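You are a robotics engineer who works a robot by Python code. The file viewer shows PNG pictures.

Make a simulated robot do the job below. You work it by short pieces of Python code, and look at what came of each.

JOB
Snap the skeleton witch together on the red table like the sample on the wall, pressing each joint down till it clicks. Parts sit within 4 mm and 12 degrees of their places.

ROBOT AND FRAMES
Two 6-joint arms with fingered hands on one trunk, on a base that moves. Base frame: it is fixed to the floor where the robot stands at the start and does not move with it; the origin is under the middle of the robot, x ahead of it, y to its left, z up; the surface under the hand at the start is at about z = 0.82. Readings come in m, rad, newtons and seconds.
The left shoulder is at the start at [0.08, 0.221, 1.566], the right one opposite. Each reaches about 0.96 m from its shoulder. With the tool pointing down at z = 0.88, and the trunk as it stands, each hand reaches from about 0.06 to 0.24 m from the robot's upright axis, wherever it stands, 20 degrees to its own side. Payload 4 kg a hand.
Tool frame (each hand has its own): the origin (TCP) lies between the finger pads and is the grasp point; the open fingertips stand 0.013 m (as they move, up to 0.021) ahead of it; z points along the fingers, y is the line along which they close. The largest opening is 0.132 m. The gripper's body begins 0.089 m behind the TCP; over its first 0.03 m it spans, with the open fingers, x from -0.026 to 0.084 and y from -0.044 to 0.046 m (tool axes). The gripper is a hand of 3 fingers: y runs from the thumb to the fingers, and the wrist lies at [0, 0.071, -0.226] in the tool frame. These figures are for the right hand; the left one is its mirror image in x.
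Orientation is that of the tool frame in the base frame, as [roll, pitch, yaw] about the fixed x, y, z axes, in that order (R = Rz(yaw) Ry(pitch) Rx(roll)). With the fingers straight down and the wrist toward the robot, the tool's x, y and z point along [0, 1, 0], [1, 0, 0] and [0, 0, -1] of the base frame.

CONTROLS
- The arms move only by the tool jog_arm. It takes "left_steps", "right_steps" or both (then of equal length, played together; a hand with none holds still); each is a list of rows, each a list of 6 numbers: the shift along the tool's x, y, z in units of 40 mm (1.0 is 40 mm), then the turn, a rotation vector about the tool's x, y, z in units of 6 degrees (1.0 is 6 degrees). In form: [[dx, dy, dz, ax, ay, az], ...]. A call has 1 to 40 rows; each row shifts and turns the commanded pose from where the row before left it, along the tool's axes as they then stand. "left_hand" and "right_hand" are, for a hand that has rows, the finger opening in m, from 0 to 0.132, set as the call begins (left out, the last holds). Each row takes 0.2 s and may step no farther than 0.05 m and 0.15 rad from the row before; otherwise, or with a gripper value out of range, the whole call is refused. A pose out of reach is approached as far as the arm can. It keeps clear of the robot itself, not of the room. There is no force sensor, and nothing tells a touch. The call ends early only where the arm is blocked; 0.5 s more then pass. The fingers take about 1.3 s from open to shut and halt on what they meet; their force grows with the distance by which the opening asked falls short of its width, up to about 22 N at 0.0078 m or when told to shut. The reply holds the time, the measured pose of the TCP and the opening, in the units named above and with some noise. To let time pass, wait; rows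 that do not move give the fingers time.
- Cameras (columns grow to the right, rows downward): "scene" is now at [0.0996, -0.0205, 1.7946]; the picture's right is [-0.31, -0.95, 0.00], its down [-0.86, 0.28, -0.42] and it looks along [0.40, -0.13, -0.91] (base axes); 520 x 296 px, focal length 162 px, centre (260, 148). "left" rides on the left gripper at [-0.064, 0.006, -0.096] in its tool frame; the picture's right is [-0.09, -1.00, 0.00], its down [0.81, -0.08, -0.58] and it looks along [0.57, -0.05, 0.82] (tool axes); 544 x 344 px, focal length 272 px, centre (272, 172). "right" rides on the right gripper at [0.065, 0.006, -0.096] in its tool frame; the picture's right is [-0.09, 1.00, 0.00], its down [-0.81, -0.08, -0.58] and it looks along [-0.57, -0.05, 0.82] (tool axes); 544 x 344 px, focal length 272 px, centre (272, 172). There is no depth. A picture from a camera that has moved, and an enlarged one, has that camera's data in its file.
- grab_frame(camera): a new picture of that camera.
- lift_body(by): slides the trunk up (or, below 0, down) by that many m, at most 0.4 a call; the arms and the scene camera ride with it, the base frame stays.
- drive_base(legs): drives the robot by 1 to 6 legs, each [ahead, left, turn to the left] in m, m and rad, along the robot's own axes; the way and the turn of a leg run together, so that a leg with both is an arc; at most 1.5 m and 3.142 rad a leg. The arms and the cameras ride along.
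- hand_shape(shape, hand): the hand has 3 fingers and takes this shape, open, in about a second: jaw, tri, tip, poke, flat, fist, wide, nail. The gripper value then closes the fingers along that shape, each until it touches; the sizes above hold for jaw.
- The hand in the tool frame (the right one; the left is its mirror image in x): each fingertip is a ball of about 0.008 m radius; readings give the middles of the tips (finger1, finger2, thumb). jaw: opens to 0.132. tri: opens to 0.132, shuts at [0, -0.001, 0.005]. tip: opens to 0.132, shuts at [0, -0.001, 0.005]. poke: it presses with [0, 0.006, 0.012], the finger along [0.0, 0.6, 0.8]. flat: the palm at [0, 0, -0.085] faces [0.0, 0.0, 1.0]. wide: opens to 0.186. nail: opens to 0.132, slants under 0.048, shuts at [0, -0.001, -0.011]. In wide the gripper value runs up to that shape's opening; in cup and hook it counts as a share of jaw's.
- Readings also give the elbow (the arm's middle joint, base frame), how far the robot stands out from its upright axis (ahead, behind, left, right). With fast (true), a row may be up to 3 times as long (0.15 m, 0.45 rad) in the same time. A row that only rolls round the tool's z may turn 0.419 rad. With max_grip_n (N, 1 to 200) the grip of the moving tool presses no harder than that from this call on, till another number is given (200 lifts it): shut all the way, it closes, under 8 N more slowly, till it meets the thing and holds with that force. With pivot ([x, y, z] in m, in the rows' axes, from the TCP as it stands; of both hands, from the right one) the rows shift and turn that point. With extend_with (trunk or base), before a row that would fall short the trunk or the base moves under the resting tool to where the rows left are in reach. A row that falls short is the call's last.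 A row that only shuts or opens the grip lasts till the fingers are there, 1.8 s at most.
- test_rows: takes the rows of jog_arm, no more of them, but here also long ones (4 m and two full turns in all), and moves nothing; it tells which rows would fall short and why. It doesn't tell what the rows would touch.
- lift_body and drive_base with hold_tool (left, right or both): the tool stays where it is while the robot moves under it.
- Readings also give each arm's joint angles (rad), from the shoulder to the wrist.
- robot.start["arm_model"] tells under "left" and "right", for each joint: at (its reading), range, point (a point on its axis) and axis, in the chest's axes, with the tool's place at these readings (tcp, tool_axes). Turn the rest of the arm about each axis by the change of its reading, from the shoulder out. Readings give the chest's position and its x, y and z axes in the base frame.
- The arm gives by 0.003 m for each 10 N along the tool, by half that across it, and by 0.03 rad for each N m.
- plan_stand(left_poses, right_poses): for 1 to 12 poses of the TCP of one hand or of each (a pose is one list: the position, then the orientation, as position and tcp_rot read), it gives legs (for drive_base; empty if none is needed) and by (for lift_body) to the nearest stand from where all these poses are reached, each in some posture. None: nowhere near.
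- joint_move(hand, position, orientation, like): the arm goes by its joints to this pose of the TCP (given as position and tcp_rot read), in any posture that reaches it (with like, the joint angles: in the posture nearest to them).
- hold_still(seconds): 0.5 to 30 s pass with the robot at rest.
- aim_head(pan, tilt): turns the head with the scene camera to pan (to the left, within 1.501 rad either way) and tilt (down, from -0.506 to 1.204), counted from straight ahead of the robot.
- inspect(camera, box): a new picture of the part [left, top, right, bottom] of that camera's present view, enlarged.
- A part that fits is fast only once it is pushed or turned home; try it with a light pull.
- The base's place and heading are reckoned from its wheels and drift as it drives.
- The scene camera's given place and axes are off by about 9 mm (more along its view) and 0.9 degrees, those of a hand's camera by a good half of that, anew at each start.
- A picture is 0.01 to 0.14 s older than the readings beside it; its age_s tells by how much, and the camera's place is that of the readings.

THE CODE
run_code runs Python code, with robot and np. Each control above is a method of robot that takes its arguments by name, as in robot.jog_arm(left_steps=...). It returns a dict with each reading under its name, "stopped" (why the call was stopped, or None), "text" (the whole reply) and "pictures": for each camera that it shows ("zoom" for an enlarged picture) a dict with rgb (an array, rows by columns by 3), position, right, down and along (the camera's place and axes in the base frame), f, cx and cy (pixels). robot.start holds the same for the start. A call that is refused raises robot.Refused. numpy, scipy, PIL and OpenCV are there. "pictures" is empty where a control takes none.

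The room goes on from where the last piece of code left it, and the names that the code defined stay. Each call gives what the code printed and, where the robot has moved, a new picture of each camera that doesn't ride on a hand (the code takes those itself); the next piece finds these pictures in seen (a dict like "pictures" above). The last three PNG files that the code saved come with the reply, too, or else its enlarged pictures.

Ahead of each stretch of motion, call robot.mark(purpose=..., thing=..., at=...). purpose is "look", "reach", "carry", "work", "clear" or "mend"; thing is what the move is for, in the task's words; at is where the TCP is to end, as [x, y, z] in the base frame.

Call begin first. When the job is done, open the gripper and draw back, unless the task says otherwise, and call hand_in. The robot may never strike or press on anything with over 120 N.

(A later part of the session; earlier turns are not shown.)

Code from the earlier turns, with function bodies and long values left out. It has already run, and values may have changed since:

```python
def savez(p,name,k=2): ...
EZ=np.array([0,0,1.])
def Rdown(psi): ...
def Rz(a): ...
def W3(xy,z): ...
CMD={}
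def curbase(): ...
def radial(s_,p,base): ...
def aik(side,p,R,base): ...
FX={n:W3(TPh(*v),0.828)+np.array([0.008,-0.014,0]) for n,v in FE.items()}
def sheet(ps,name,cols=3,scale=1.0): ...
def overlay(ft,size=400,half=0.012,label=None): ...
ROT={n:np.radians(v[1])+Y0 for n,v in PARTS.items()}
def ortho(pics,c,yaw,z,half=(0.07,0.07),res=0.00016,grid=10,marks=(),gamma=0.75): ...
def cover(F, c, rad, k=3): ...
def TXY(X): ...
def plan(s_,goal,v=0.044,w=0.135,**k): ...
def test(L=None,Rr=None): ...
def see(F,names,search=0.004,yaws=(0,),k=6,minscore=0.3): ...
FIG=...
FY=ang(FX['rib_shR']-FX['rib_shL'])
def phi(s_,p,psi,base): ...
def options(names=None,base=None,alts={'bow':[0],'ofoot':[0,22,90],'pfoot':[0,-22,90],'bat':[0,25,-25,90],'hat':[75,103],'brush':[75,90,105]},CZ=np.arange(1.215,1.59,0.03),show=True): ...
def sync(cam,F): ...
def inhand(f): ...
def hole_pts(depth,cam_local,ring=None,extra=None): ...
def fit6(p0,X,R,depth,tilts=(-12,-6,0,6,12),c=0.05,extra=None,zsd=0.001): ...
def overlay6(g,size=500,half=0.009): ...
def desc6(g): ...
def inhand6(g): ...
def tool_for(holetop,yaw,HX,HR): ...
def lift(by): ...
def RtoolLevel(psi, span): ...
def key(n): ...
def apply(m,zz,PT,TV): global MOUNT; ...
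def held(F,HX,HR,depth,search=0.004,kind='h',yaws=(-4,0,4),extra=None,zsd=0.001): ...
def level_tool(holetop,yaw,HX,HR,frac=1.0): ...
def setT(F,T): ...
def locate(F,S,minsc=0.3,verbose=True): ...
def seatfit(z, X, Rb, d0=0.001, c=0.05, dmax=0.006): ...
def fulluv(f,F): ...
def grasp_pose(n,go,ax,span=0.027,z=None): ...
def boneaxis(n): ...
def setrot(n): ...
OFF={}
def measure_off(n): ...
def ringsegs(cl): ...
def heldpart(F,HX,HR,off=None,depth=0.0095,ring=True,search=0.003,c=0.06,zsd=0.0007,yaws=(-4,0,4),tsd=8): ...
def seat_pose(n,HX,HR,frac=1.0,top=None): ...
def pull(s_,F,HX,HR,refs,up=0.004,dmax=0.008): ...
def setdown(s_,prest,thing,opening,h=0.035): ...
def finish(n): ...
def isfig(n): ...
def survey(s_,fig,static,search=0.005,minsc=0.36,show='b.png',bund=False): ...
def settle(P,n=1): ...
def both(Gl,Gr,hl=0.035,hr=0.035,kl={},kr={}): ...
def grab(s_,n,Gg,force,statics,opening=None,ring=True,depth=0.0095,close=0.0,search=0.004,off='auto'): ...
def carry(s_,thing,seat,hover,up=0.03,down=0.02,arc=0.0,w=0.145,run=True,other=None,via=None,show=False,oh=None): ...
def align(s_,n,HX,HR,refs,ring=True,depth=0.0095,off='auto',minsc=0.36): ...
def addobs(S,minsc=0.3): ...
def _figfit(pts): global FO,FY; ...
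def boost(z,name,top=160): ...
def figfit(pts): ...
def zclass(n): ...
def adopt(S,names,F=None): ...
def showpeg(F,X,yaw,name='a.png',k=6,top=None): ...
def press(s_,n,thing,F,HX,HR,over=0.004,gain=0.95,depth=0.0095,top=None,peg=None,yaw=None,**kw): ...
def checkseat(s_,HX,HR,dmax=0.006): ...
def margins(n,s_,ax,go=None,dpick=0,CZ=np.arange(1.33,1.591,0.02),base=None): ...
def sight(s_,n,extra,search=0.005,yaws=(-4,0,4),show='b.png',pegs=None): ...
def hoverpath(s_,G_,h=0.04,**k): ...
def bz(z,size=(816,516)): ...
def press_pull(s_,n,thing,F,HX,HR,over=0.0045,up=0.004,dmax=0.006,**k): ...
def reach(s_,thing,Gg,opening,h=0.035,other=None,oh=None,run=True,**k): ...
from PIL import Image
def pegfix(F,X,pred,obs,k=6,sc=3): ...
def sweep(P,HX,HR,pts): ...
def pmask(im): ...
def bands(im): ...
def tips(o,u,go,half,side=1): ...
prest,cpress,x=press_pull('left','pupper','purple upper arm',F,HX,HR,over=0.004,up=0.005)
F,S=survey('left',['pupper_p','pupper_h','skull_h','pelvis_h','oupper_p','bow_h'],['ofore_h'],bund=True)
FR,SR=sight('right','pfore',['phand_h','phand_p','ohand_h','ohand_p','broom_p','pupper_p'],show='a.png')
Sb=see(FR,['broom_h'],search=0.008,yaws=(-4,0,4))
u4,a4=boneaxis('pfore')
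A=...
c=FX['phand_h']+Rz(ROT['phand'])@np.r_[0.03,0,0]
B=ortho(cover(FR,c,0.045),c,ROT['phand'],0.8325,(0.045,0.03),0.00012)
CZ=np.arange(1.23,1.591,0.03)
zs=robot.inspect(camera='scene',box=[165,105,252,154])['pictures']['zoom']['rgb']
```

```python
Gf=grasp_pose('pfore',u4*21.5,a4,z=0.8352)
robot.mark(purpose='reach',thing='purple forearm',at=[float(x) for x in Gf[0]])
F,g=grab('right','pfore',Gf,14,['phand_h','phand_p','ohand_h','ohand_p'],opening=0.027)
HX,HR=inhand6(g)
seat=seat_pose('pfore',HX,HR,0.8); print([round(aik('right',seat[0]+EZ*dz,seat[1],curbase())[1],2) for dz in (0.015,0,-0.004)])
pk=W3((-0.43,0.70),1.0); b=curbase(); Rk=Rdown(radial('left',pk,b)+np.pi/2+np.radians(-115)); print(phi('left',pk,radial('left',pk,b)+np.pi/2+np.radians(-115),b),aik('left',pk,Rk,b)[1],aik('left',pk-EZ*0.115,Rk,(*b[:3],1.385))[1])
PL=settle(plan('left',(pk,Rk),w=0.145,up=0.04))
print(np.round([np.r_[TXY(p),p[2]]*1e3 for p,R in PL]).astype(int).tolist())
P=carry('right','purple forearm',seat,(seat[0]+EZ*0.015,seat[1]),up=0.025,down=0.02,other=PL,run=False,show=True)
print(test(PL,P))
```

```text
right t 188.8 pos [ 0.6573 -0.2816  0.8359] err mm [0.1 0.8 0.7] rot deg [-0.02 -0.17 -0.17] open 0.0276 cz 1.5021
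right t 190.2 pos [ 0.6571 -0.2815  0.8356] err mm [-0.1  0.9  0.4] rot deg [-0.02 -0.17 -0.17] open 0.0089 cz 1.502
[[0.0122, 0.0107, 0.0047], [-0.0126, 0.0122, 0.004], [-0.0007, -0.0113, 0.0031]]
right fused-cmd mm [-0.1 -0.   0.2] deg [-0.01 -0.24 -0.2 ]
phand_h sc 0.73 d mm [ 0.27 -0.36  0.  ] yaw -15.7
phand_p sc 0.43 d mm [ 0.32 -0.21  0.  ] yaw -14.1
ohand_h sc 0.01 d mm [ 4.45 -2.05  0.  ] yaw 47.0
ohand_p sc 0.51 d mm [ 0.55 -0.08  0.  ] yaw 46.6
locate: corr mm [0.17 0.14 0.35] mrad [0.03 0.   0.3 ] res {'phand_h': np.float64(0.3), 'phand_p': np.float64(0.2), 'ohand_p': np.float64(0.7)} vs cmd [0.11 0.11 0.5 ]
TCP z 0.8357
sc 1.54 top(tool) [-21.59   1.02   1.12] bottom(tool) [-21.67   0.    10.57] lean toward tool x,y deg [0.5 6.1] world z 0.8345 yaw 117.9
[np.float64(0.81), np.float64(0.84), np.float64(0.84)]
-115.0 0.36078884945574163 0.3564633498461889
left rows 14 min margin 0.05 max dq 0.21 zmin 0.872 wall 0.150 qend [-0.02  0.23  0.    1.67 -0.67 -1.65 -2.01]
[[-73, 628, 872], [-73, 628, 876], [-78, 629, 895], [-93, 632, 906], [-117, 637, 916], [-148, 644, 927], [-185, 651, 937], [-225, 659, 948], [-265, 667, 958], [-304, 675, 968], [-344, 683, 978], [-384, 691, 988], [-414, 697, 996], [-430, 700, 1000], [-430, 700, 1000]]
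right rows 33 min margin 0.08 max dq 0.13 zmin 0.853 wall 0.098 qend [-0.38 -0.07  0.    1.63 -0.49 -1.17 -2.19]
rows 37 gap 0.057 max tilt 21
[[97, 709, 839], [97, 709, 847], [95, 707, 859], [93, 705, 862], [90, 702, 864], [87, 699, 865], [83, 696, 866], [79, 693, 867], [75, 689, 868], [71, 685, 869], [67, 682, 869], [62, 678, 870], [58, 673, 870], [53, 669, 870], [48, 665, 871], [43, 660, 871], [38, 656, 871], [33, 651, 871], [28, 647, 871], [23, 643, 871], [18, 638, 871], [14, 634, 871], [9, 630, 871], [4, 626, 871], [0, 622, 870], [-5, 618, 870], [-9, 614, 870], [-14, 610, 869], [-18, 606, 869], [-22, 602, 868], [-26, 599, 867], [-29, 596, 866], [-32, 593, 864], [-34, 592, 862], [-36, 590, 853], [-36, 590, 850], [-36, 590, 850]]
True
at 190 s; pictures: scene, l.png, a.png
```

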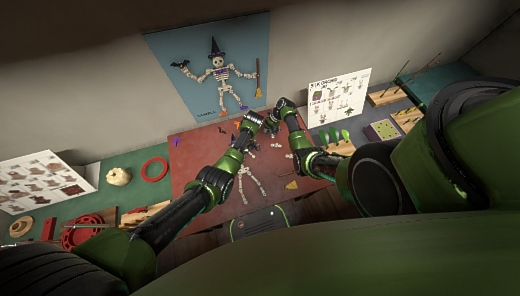

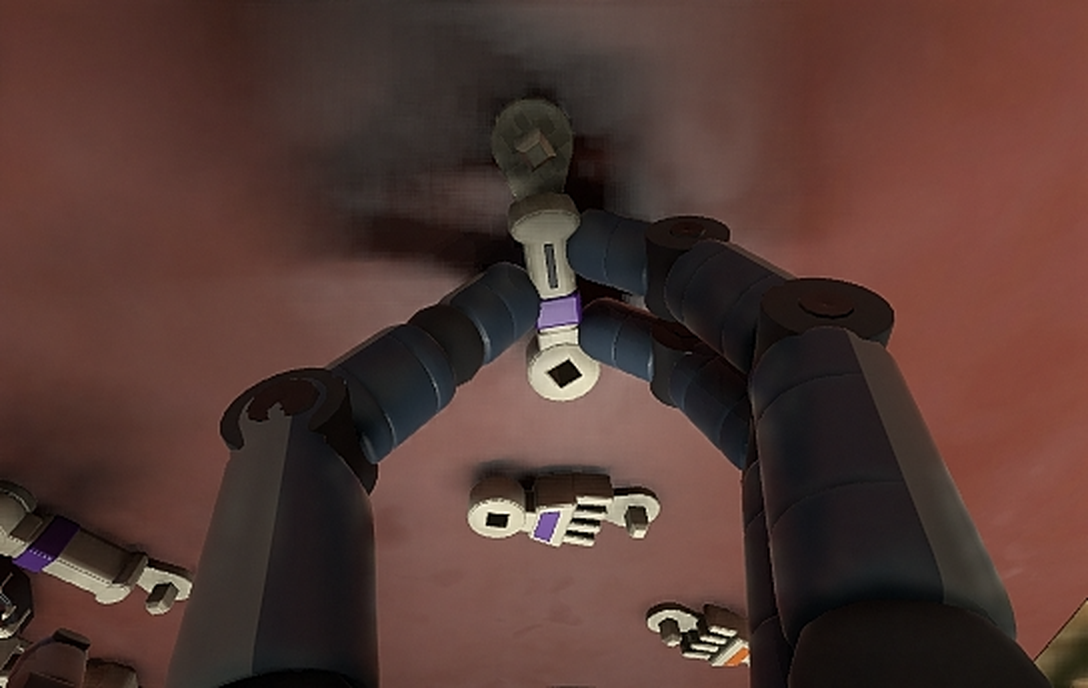

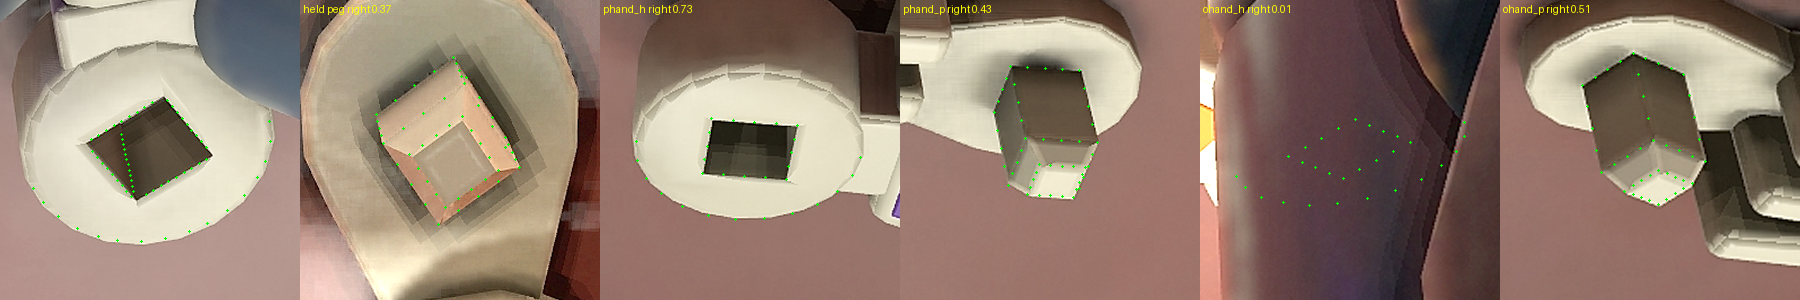

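```python
r=carry('right','purple forearm',seat,(seat[0]+EZ*0.015,seat[1]),up=0.035,down=0.022,other=PL,oh=0.04)
F,HX,HR=align('right','pfore',HX,HR,['pupper_h','skull_h','bow_h','oupper_h','pelvis_h','oupper_p','pupper_p'])
showpeg(F,FX['pupper_p'],FY,'b.png')
```

```text
right rows 33 min margin 0.08 max dq 0.13 zmin 0.853 wall 0.098 qend [-0.38 -0.07  0.    1.63 -0.49 -1.17 -2.19]
rows 37 gap 0.057 max tilt 22
left t 198.5 pos [0.789  0.228  0.9974] err mm [-0.3  0.  -2.6] rot deg [-0.04  0.1   0.16] open 0.0398 cz 1.5028
right t 198.5 pos [ 0.5774 -0.1202  0.85  ] err mm [-0.5  1.7  0.4] rot deg [-0.12 -0.45 -0.34] open 0.0087 cz 1.5028
right fused-cmd mm [-0.3  0.8 -0. ] deg [-0.14 -0.43 -0.36]
pupper_h sc 0.67 d mm [ 0.03 -0.27  0.  ] yaw 1.1
skull_h sc 0.72 d mm [ 0.05 -0.46  0.  ] yaw 0.5
bow_h sc 0.63 d mm [0.42 0.08 0.  ] yaw 1.1
oupper_h sc 0.53 d mm [ 0.2  -0.26  0.  ] yaw 1.3
pelvis_h sc 0.01 d mm [-0.52  4.68  0.  ] yaw 1.1
oupper_p sc 0.46 d mm [ 0.33 -0.32  0.  ] yaw 2.0
pupper_p sc 0.06 d mm [ 3.45 -1.34  0.  ] yaw -2.5
locate: corr mm [-0.19  0.14  0.06] mrad [-0.12 -0.12  0.59] res {'pupper_h': np.float64(0.8), 'skull_h': np.float64(0.9), 'bow_h': np.float64(1.9), 'oupper_h': np.float64(0.2), 'oupper_p': np.float64(0.6)} vs cmd [-0.46  0.96  0.01]
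sc 1.70 top(tool) [-21.65   0.79   1.04] bottom(tool) [-21.7    0.03  10.51] lean toward tool x,y deg [0.3 4.6] world z 0.8485 yaw 0.8
peg-bottom [ 0.13 -0.76 -6.77] tilt [-0.1  0. ] yaw err -0.27
at 198 s; pictures: scene, l.png, a.png, b.png
```

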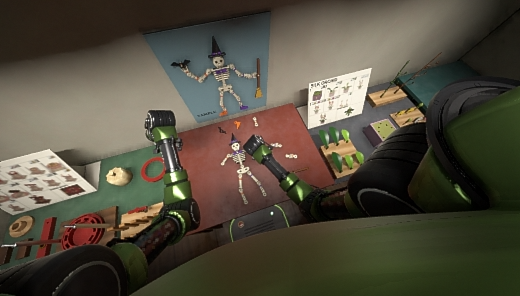

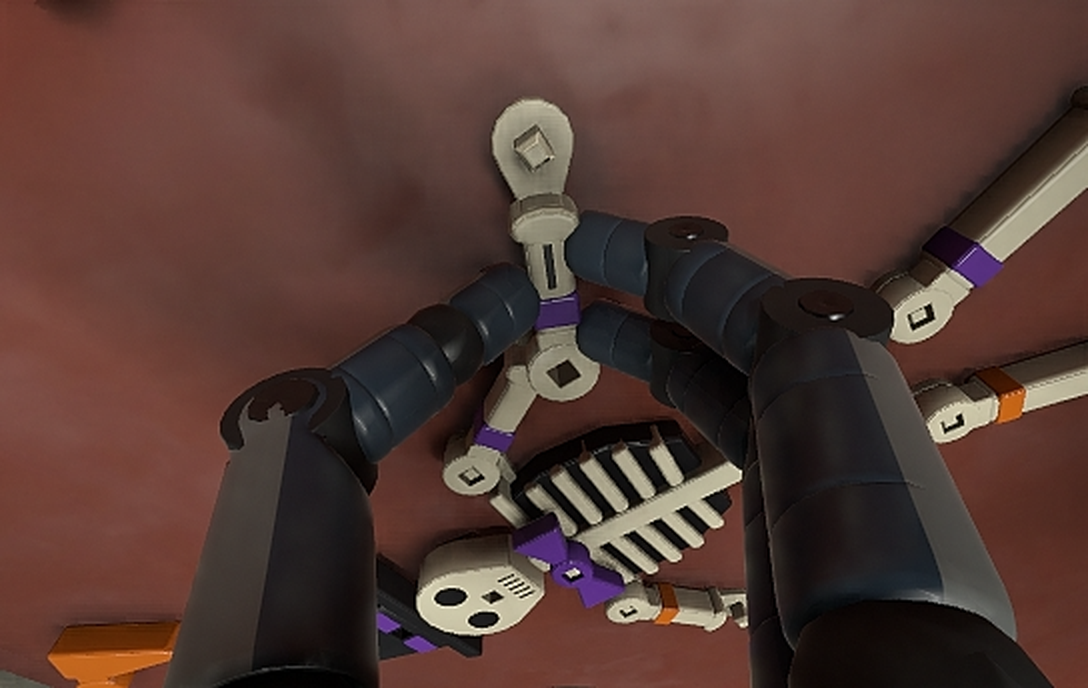

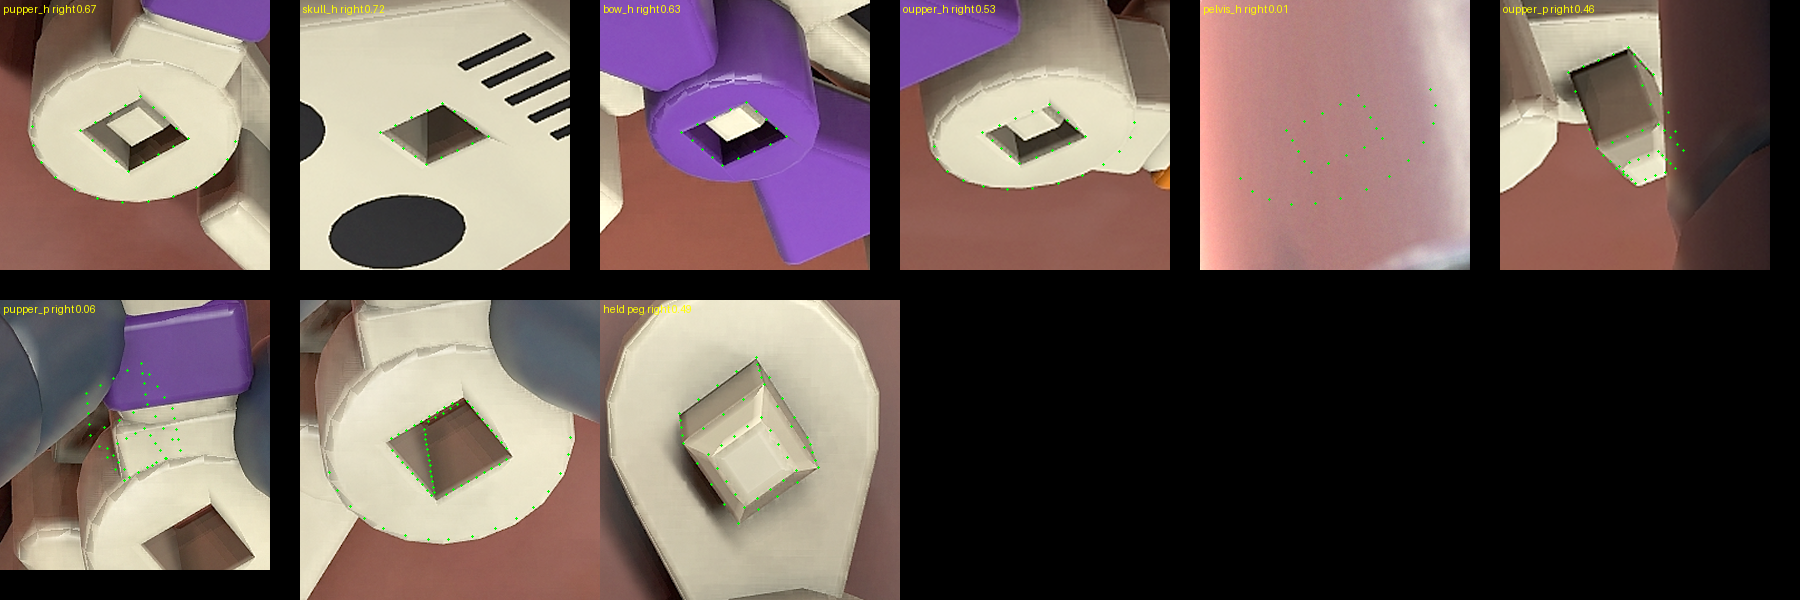

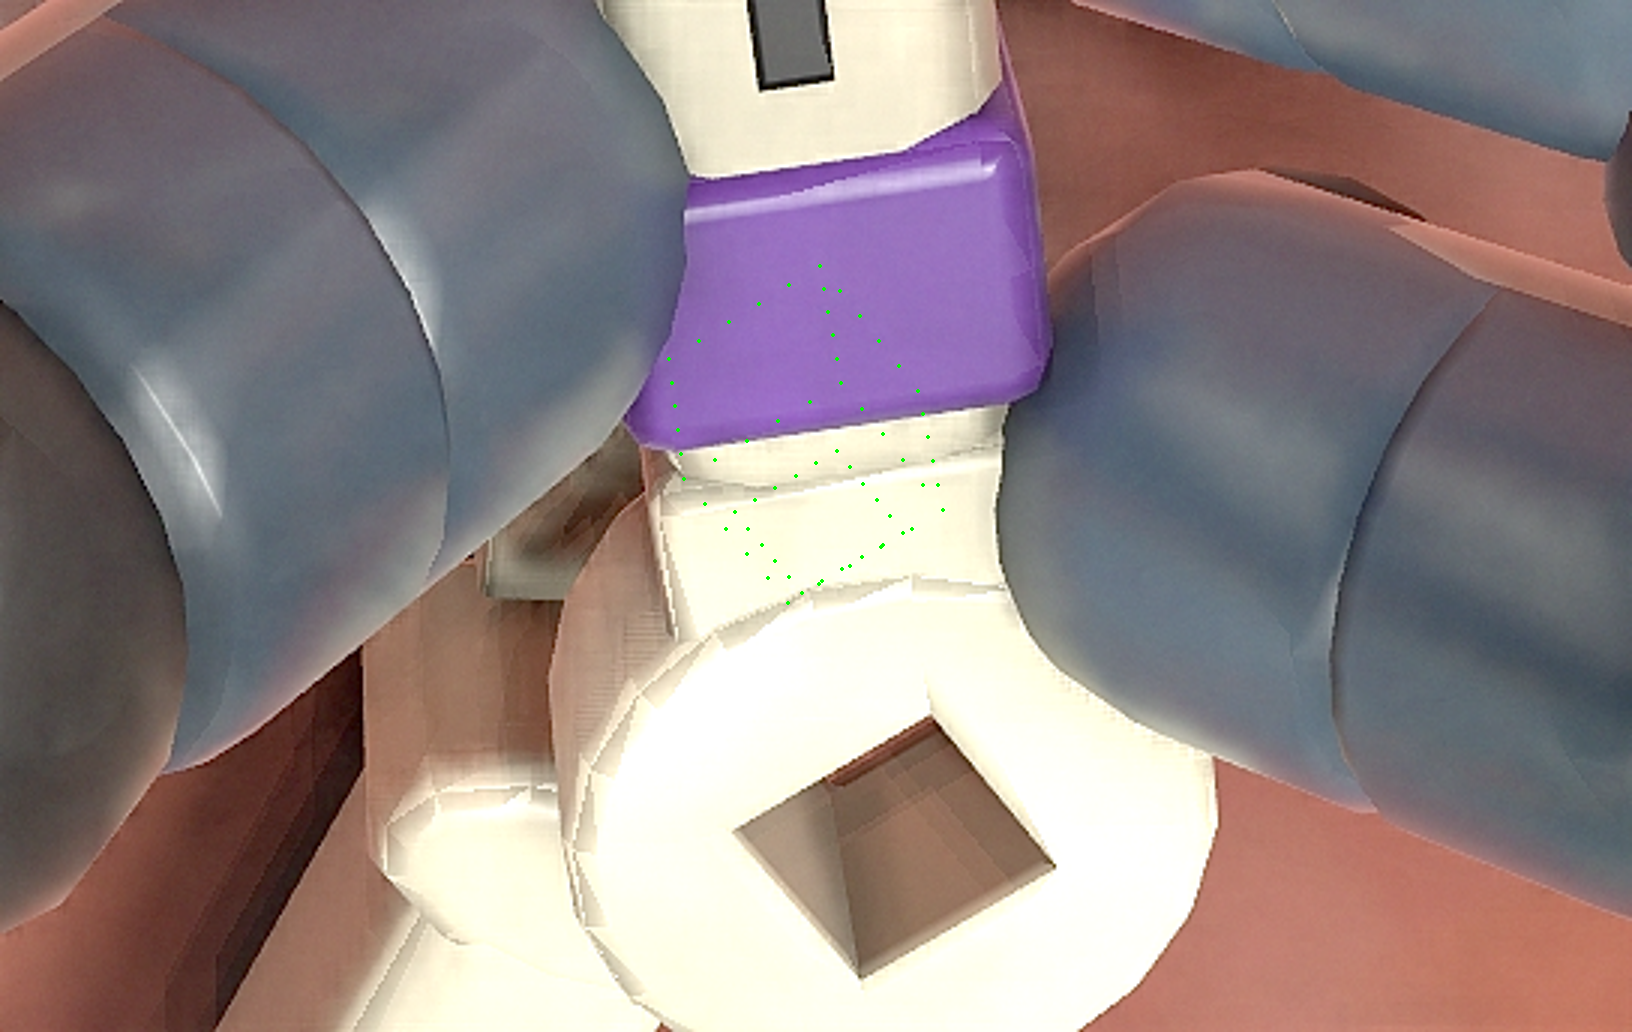

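```python
prest,cpress,x=press_pull('right','pfore','purple forearm',F,HX,HR,over=0.004,up=0.005)
```

```text
to seat mm 15.13 gap 6.77 shift [ 0.12 -0.72 -0.  ] yaw 0.0
right t 199.7 pos [ 0.5777 -0.1217  0.8342] err mm [-0.4  0.9  3.7] rot deg [-0.16 -0.57 -0.34] open 0.0095 cz 1.5017
right fused-cmd mm [-0.1  0.3  3.7] deg [-0.17 -0.53 -0.32]
seat: peg top 1.19 mm under the rim, side 0.09 mm, sc 0.45, hole sc 0.82
right t 200.9 pos [ 0.5781 -0.1211  0.8393] err mm [ 0.   1.5 -0.2] rot deg [-0.12 -0.45 -0.34] open 0.0095 cz 1.5019
right fused-cmd mm [-0.4  1.  -0.5] deg [-0.19 -0.39 -0.33]
rose mm 4.8
seat: peg top 1.20 mm under the rim, side 0.09 mm, sc 0.41, hole sc 0.78
at 201 s; pictures: scene, a.png
```

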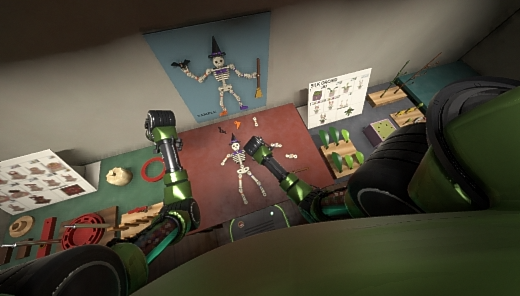

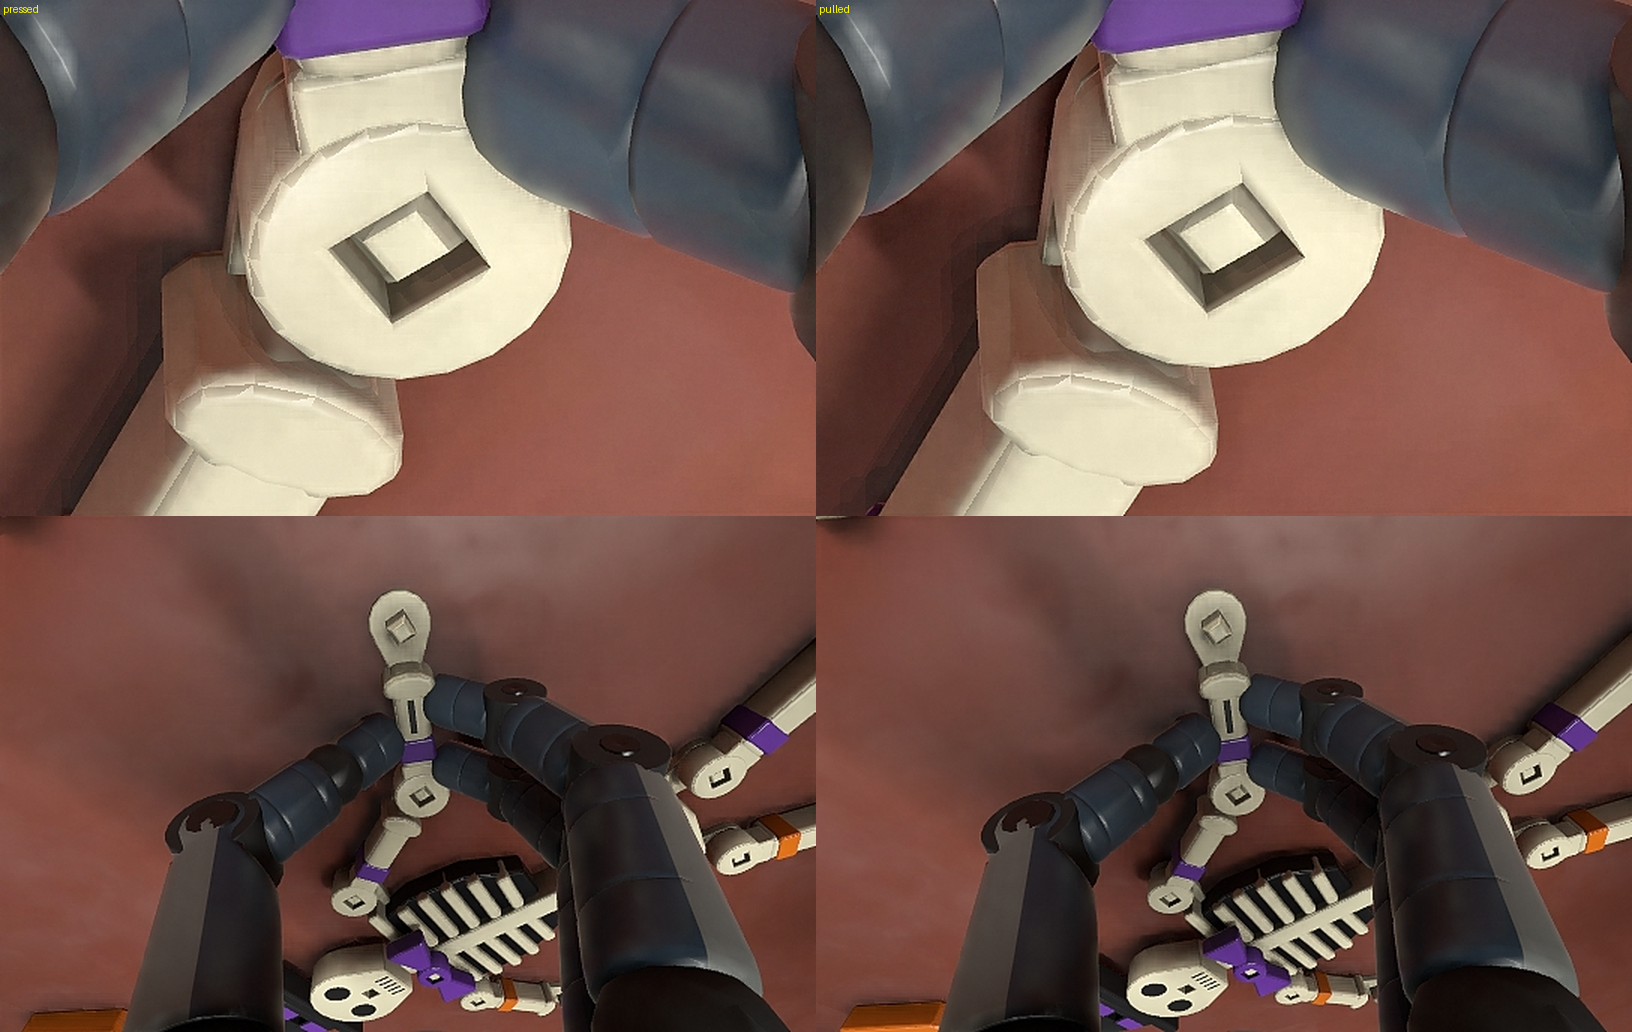

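```python
setdown('right',prest+EZ*0.001,'purple forearm',0.028,0.025); finish('pfore')
F,S=survey('right',['pfore_p','pfore_h','pupper_h','skull_h','bow_h','pthigh_h','othigh_h','oupper_h'],['ofoot_h'],bund=True); CMD['right']=F['T']
measure_off('phand'); FIG['phand_p']=tuple(np.array(FIG['pfore_p'])+OFF['phand'][:2]*1e3)
u5,a5=boneaxis('phand'); Gp=grasp_pose('phand',u5*14,a5-5,span=0.035)
r=reach('right','purple hand',Gp,0.038,h=0.035,arc=0.008)
FR,SR=sight('right','phand',['pfore_p','pfore_h','pupper_h','skull_h','ofore_h'],show='a.png'); savez(FR,'l.png')
```

```text
right t 201.6 pos [ 0.5774 -0.1214  0.8352] err mm [-0.7  1.2  0. ] rot deg [-0.12 -0.45 -0.34] open 0.0095 cz 1.502
right t 203.8 pos [ 0.5766 -0.1209  0.8597] err mm [-1.5  1.7 -0.5] rot deg [-0.08 -0.48 -0.34] open 0.0272 cz 1.5019
figure at [-139.9  649. ] yaw 1.12 {'rib_shL': [0.0, 0.0], 'rib_neck': [0.0, 0.0]}
right fused-cmd mm [-0.9  1.3 -0.9] deg [-0.11 -0.47 -0.34]
pfore_p sc 0.46 d mm [-0.45  0.69  0.  ] yaw 1.1
pfore_h sc 0.66 d mm [-0.26  0.22  0.  ] yaw 0.9
pupper_h sc 0.67 d mm [-0.86  0.27  0.  ] yaw 0.4
skull_h sc 0.72 d mm [-1.03 -0.2   0.  ] yaw 0.2
bow_h sc 0.59 d mm [-0.53  0.23  0.  ] yaw 1.1
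pthigh_h sc 0.07 d mm [-2.79 -5.4   0.  ] yaw -1.7
othigh_h sc 0.09 d mm [2.27 2.46 0.  ] yaw -2.6
oupper_h sc 0.54 d mm [-0.68 -0.28  0.  ] yaw 1.3
ofoot_h sc 0.56 d mm [-1.77  0.08  0.  ] yaw 53.5
left [ 8.49 -0.09  7.14] [0.22 0.12 0.16] sd [0.22 0.24 0.61] [0.06 0.06 0.06]
right [  0.42  -2.09 -12.01] [0.1  0.17 0.23] sd [0.26 0.3  0.65] [0.06 0.07 0.06]
{'bow_h': (0.8295, 0.7), 'hat_h': (0.8323, 0.7), 'peg': (0.8323, 0.6), 'rib_bow': (0.8433, 0.7), 'ring': (0.8335, 0.6), 'skull_h': (0.8386, 0.6)}
rms mm 0.03163323553907682 tips 0.8205457691482625 view rms 0.31245757964063975 0.014616545604999916
[('oupper_p', 'right', 6.2, [0.05, -0.12]), ('rib_shR', 'left', 8.4, [0.02, 0.11]), ('pshin_p', 'left', 68.2, [0.0, 0.11]), ('rib_bow', 'right', 6.2, [0.06, 0.09])]
figure at [-140.2  648.9] yaw 1.03 {'pfore_p': [0.04, 0.14], 'pfore_h': [0.25, -0.16], 'pupper_h': [-0.19, 0.04], 'skull_h': [-0.22, -0.17], 'bow_h': [0.18, 0.27], 'oupper_h': [-0.06, -0.13]}
peg offset [47.89 -3.5  -1.15]
right rows 5 min margin 0.39 max dq 0.13 zmin 0.864 wall 0.220 qend [-0.03 -0.07  0.    1.67 -0.32 -1.01 -2.61]
gap 0.215 lean 0.0 max tilt 4
right t 205.3 pos [ 0.5802 -0.25    0.8702] err mm [-0.6 -0.9 -0. ] rot deg [0.24 0.29 0.03] open 0.0367 cz 1.502
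right fused-cmd mm [-0.3 -1.4  0.4] deg [0.22 0.31 0.01]
phand_h sc 0.68 d mm [ 0.21 -0.27  0.  ] yaw -15.6
phand_p sc 0.43 d mm [ 0.09 -0.5   0.  ] yaw -15.2
pfore_p sc 0.08 d mm [ 2.33 -4.1   0.  ] yaw -3.5
pfore_h sc 0.61 d mm [ 0.42 -0.22  0.  ] yaw 0.5
pupper_h sc 0.60 d mm [0.16 0.01 0.  ] yaw 1.3
skull_h sc 0.71 d mm [ 0.27 -0.1   0.  ] yaw 0.4
ofore_h sc 0.02 d mm [6.04 1.04 0.  ] yaw -46.1
locate: corr mm [-0.24  0.24 -0.01] mrad [-0.19  0.1  -0.08] res {'phand_h': np.float64(0.5), 'pfore_h': np.float64(1.4), 'pupper_h': np.float64(1.4), 'skull_h': np.float64(0.1)} vs cmd [-0.52 -1.18  0.37]
squares yaw -15.37 offset by squares [48.16 -3.23] by sample [47.9 -3.5] angle diff 0.35
peg offset [48.16 -3.23 -1.15]
at 205 s; pictures: scene, b.png, a.png, l.png
```

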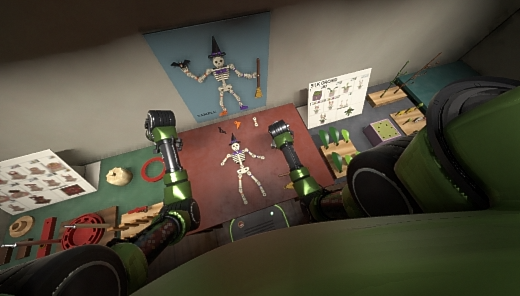

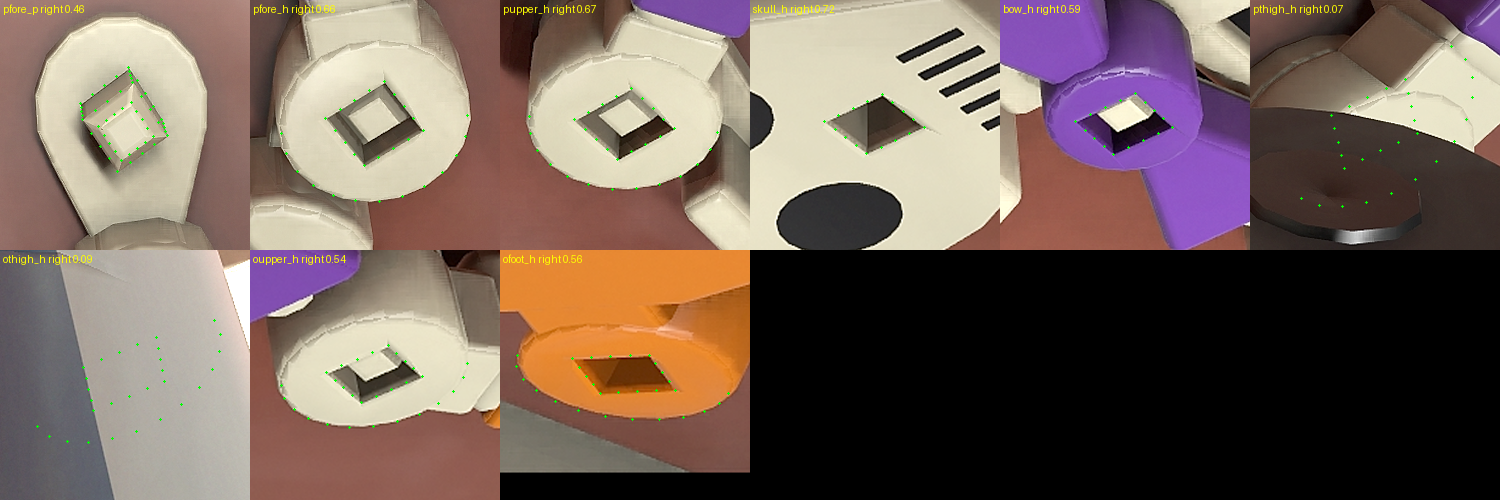

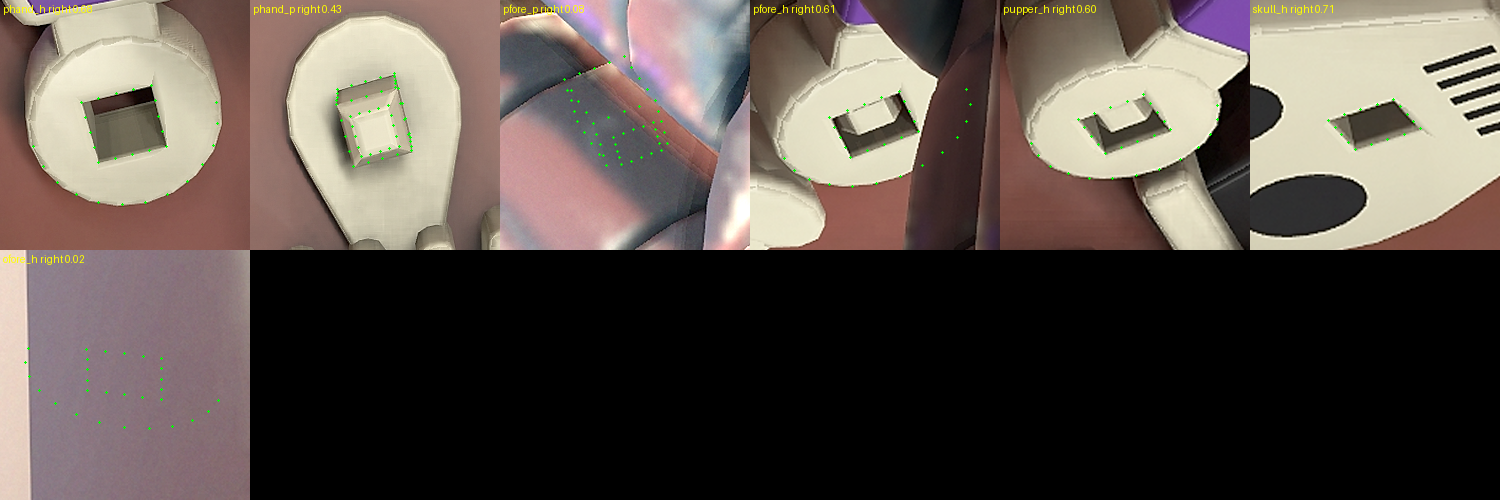

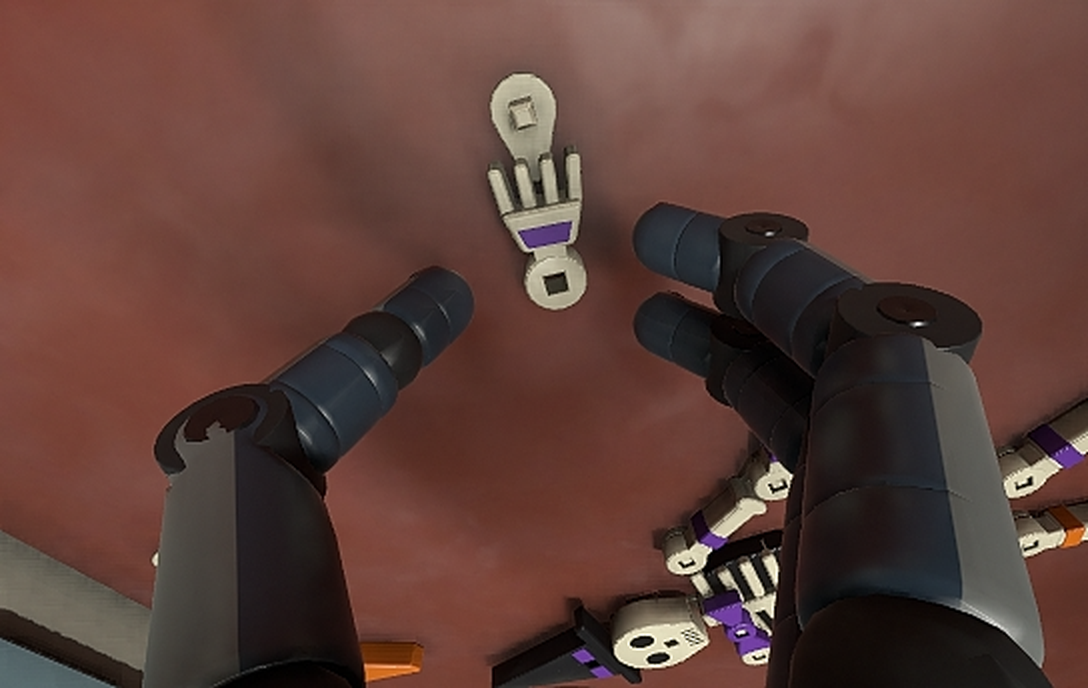

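```python
u5,a5=boneaxis('phand'); Gp=grasp_pose('phand',u5*14,a5-5,span=0.035,z=0.8352)
robot.mark(purpose='reach',thing='purple hand',at=[float(x) for x in Gp[0]])
F,g=grab('right','phand',Gp,16,['pupper_h','skull_h','pfore_h','bow_h'],opening=0.034)
HX,HR=inhand6(g)
seat=seat_pose('phand',HX,HR,0.8); print([round(aik('right',seat[0]+EZ*dz,seat[1],curbase())[1],2) for dz in (0.015,0,-0.004)])
P=carry('right','purple hand',seat,(seat[0]+EZ*0.015,seat[1]),up=0.012,down=0.012,run=False,show=True)
```

```text
right t 206.5 pos [ 0.5813 -0.2488  0.8365] err mm [0.5 0.3 1.3] rot deg [-0.03  0.06 -0.06] open 0.0345 cz 1.502
right t 208.1 pos [ 0.5812 -0.2487  0.8366] err mm [0.4 0.4 1.4] rot deg [ 0.06 -0.02 -0.06] open 0.0184 cz 1.502
[[0.0119, 0.0174, 0.0047], [-0.0121, 0.0156, 0.0044], [0.0005, -0.0148, 0.0032]]
right fused-cmd mm [ 1.3 -0.2  0.9] deg [-0.04 -0.   -0.08]
pupper_h sc 0.55 d mm [0.95 0.51 0.  ] yaw 0.5
pfore_h sc 0.01 d mm [1.92 5.59 0.  ] yaw 2.6
locate: corr mm [-0.67 -0.02 -0.24] mrad [-0.07  0.03  0.06] res {'pupper_h': np.float64(0.1)} vs cmd [ 0.63 -0.19  0.62]
TCP z 0.8358
sc 1.75 top(tool) [-12.66  -0.21   0.65] bottom(tool) [-12.78  -1.05  10.11] lean toward tool x,y deg [0.7 5.1] world z 0.8352 yaw -21.4
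[np.float64(0.17), np.float64(0.18), np.float64(0.18)]
right rows 5 min margin 0.17 max dq 0.08 zmin 0.852 wall 0.223 qend [-0.22 -0.18  0.    1.73 -0.19 -0.94 -2.84]
rows 9 gap 0.263 max tilt 4
[[85, 626, 839], [85, 626, 847], [80, 623, 856], [61, 610, 860], [31, 590, 862], [11, 577, 860], [6, 574, 852], [6, 574, 849], [6, 574, 849]]
at 208 s; pictures: scene, l.png, a.png
```

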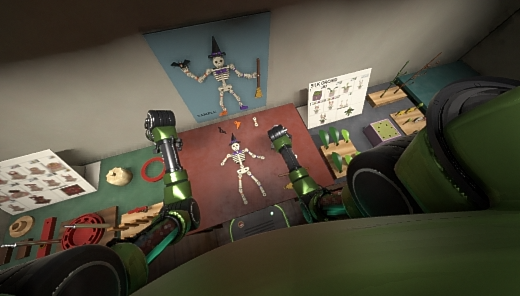

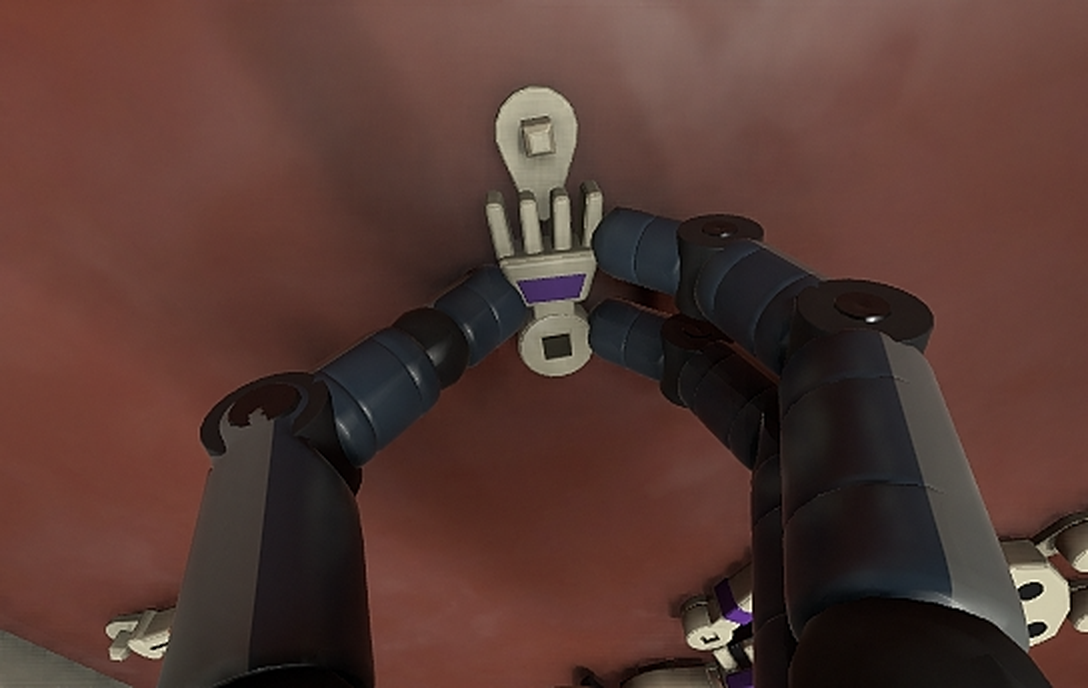

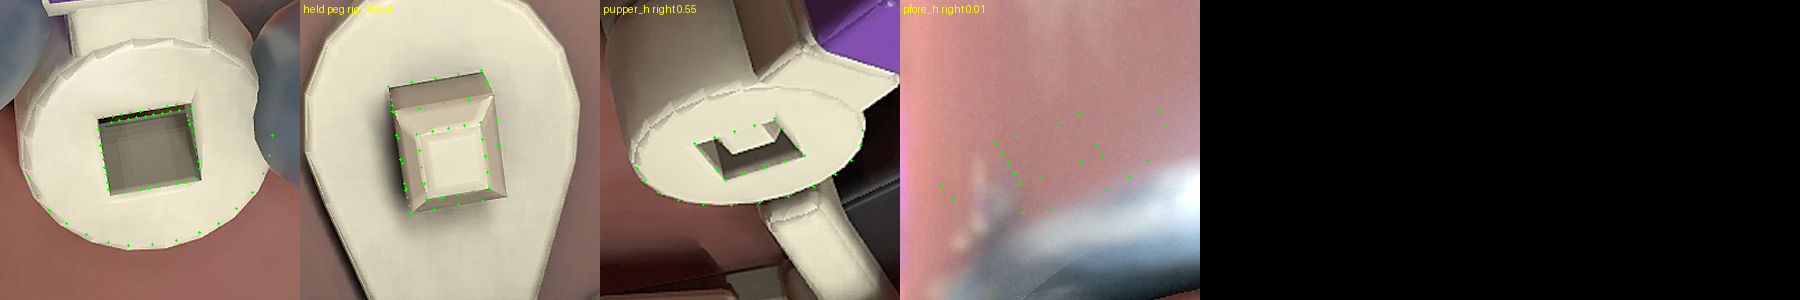

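```python
r=carry('right','purple hand',seat,(seat[0]+EZ*0.015,seat[1]),up=0.012,down=0.012)
F,HX,HR=align('right','phand',HX,HR,['pfore_h','pupper_h','skull_h','bow_h','oupper_h','pelvis_h','pthigh_h','othigh_h'])
showpeg(F,FX['pfore_p'],FY,'b.png')
```

```text
right rows 5 min margin 0.17 max dq 0.08 zmin 0.852 wall 0.223 qend [-0.22 -0.18  0.    1.73 -0.19 -0.94 -2.84]
rows 9 gap 0.263 max tilt 4
right t 210.1 pos [ 0.552  -0.1579  0.8482] err mm [ 0.6  0.3 -1.1] rot deg [-0.07 -0.05 -0.08] open 0.0178 cz 1.5019
right fused-cmd mm [ 0.9  0.1 -1.2] deg [-0.2   0.02 -0.1 ]
pfore_h sc 0.72 d mm [ 0.26 -0.53  0.  ] yaw 1.1
pupper_h sc 0.40 d mm [-0.18 -0.37  0.  ] yaw 0.2
skull_h sc 0.11 d mm [0.26 5.26 0.  ] yaw -4.0
bow_h sc 0.60 d mm [ 0.24 -0.11  0.  ] yaw 1.0
oupper_h sc 0.44 d mm [ 0.23 -0.33  0.  ] yaw 1.2
pelvis_h sc 0.60 d mm [ 0.18 -0.3   0.  ] yaw 0.4
pthigh_h sc 0.13 d mm [ 1.03 -4.49  0.  ] yaw 4.6
othigh_h sc 0.17 d mm [ 0.4  -0.28  0.  ] yaw 0.9
locate: corr mm [-0.18  0.3   0.11] mrad [-0.46  0.1  -0.04] res {'pfore_h': np.float64(1.6), 'pupper_h': np.float64(2.1), 'bow_h': np.float64(1.2), 'oupper_h': np.float64(0.5), 'pelvis_h': np.float64(0.3)} vs cmd [ 0.68  0.37 -1.06]
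sc 1.48 top(tool) [-12.71  -0.24   0.82] bottom(tool) [-12.79  -0.97  10.29] lean toward tool x,y deg [0.5 4.4] world z 0.8472 yaw 1.0
peg-bottom [-0.78 -0.32 -5.37] tilt [-0.3  0.4] yaw err -0.03
at 210 s; pictures: scene, l.png, a.png, b.png
```

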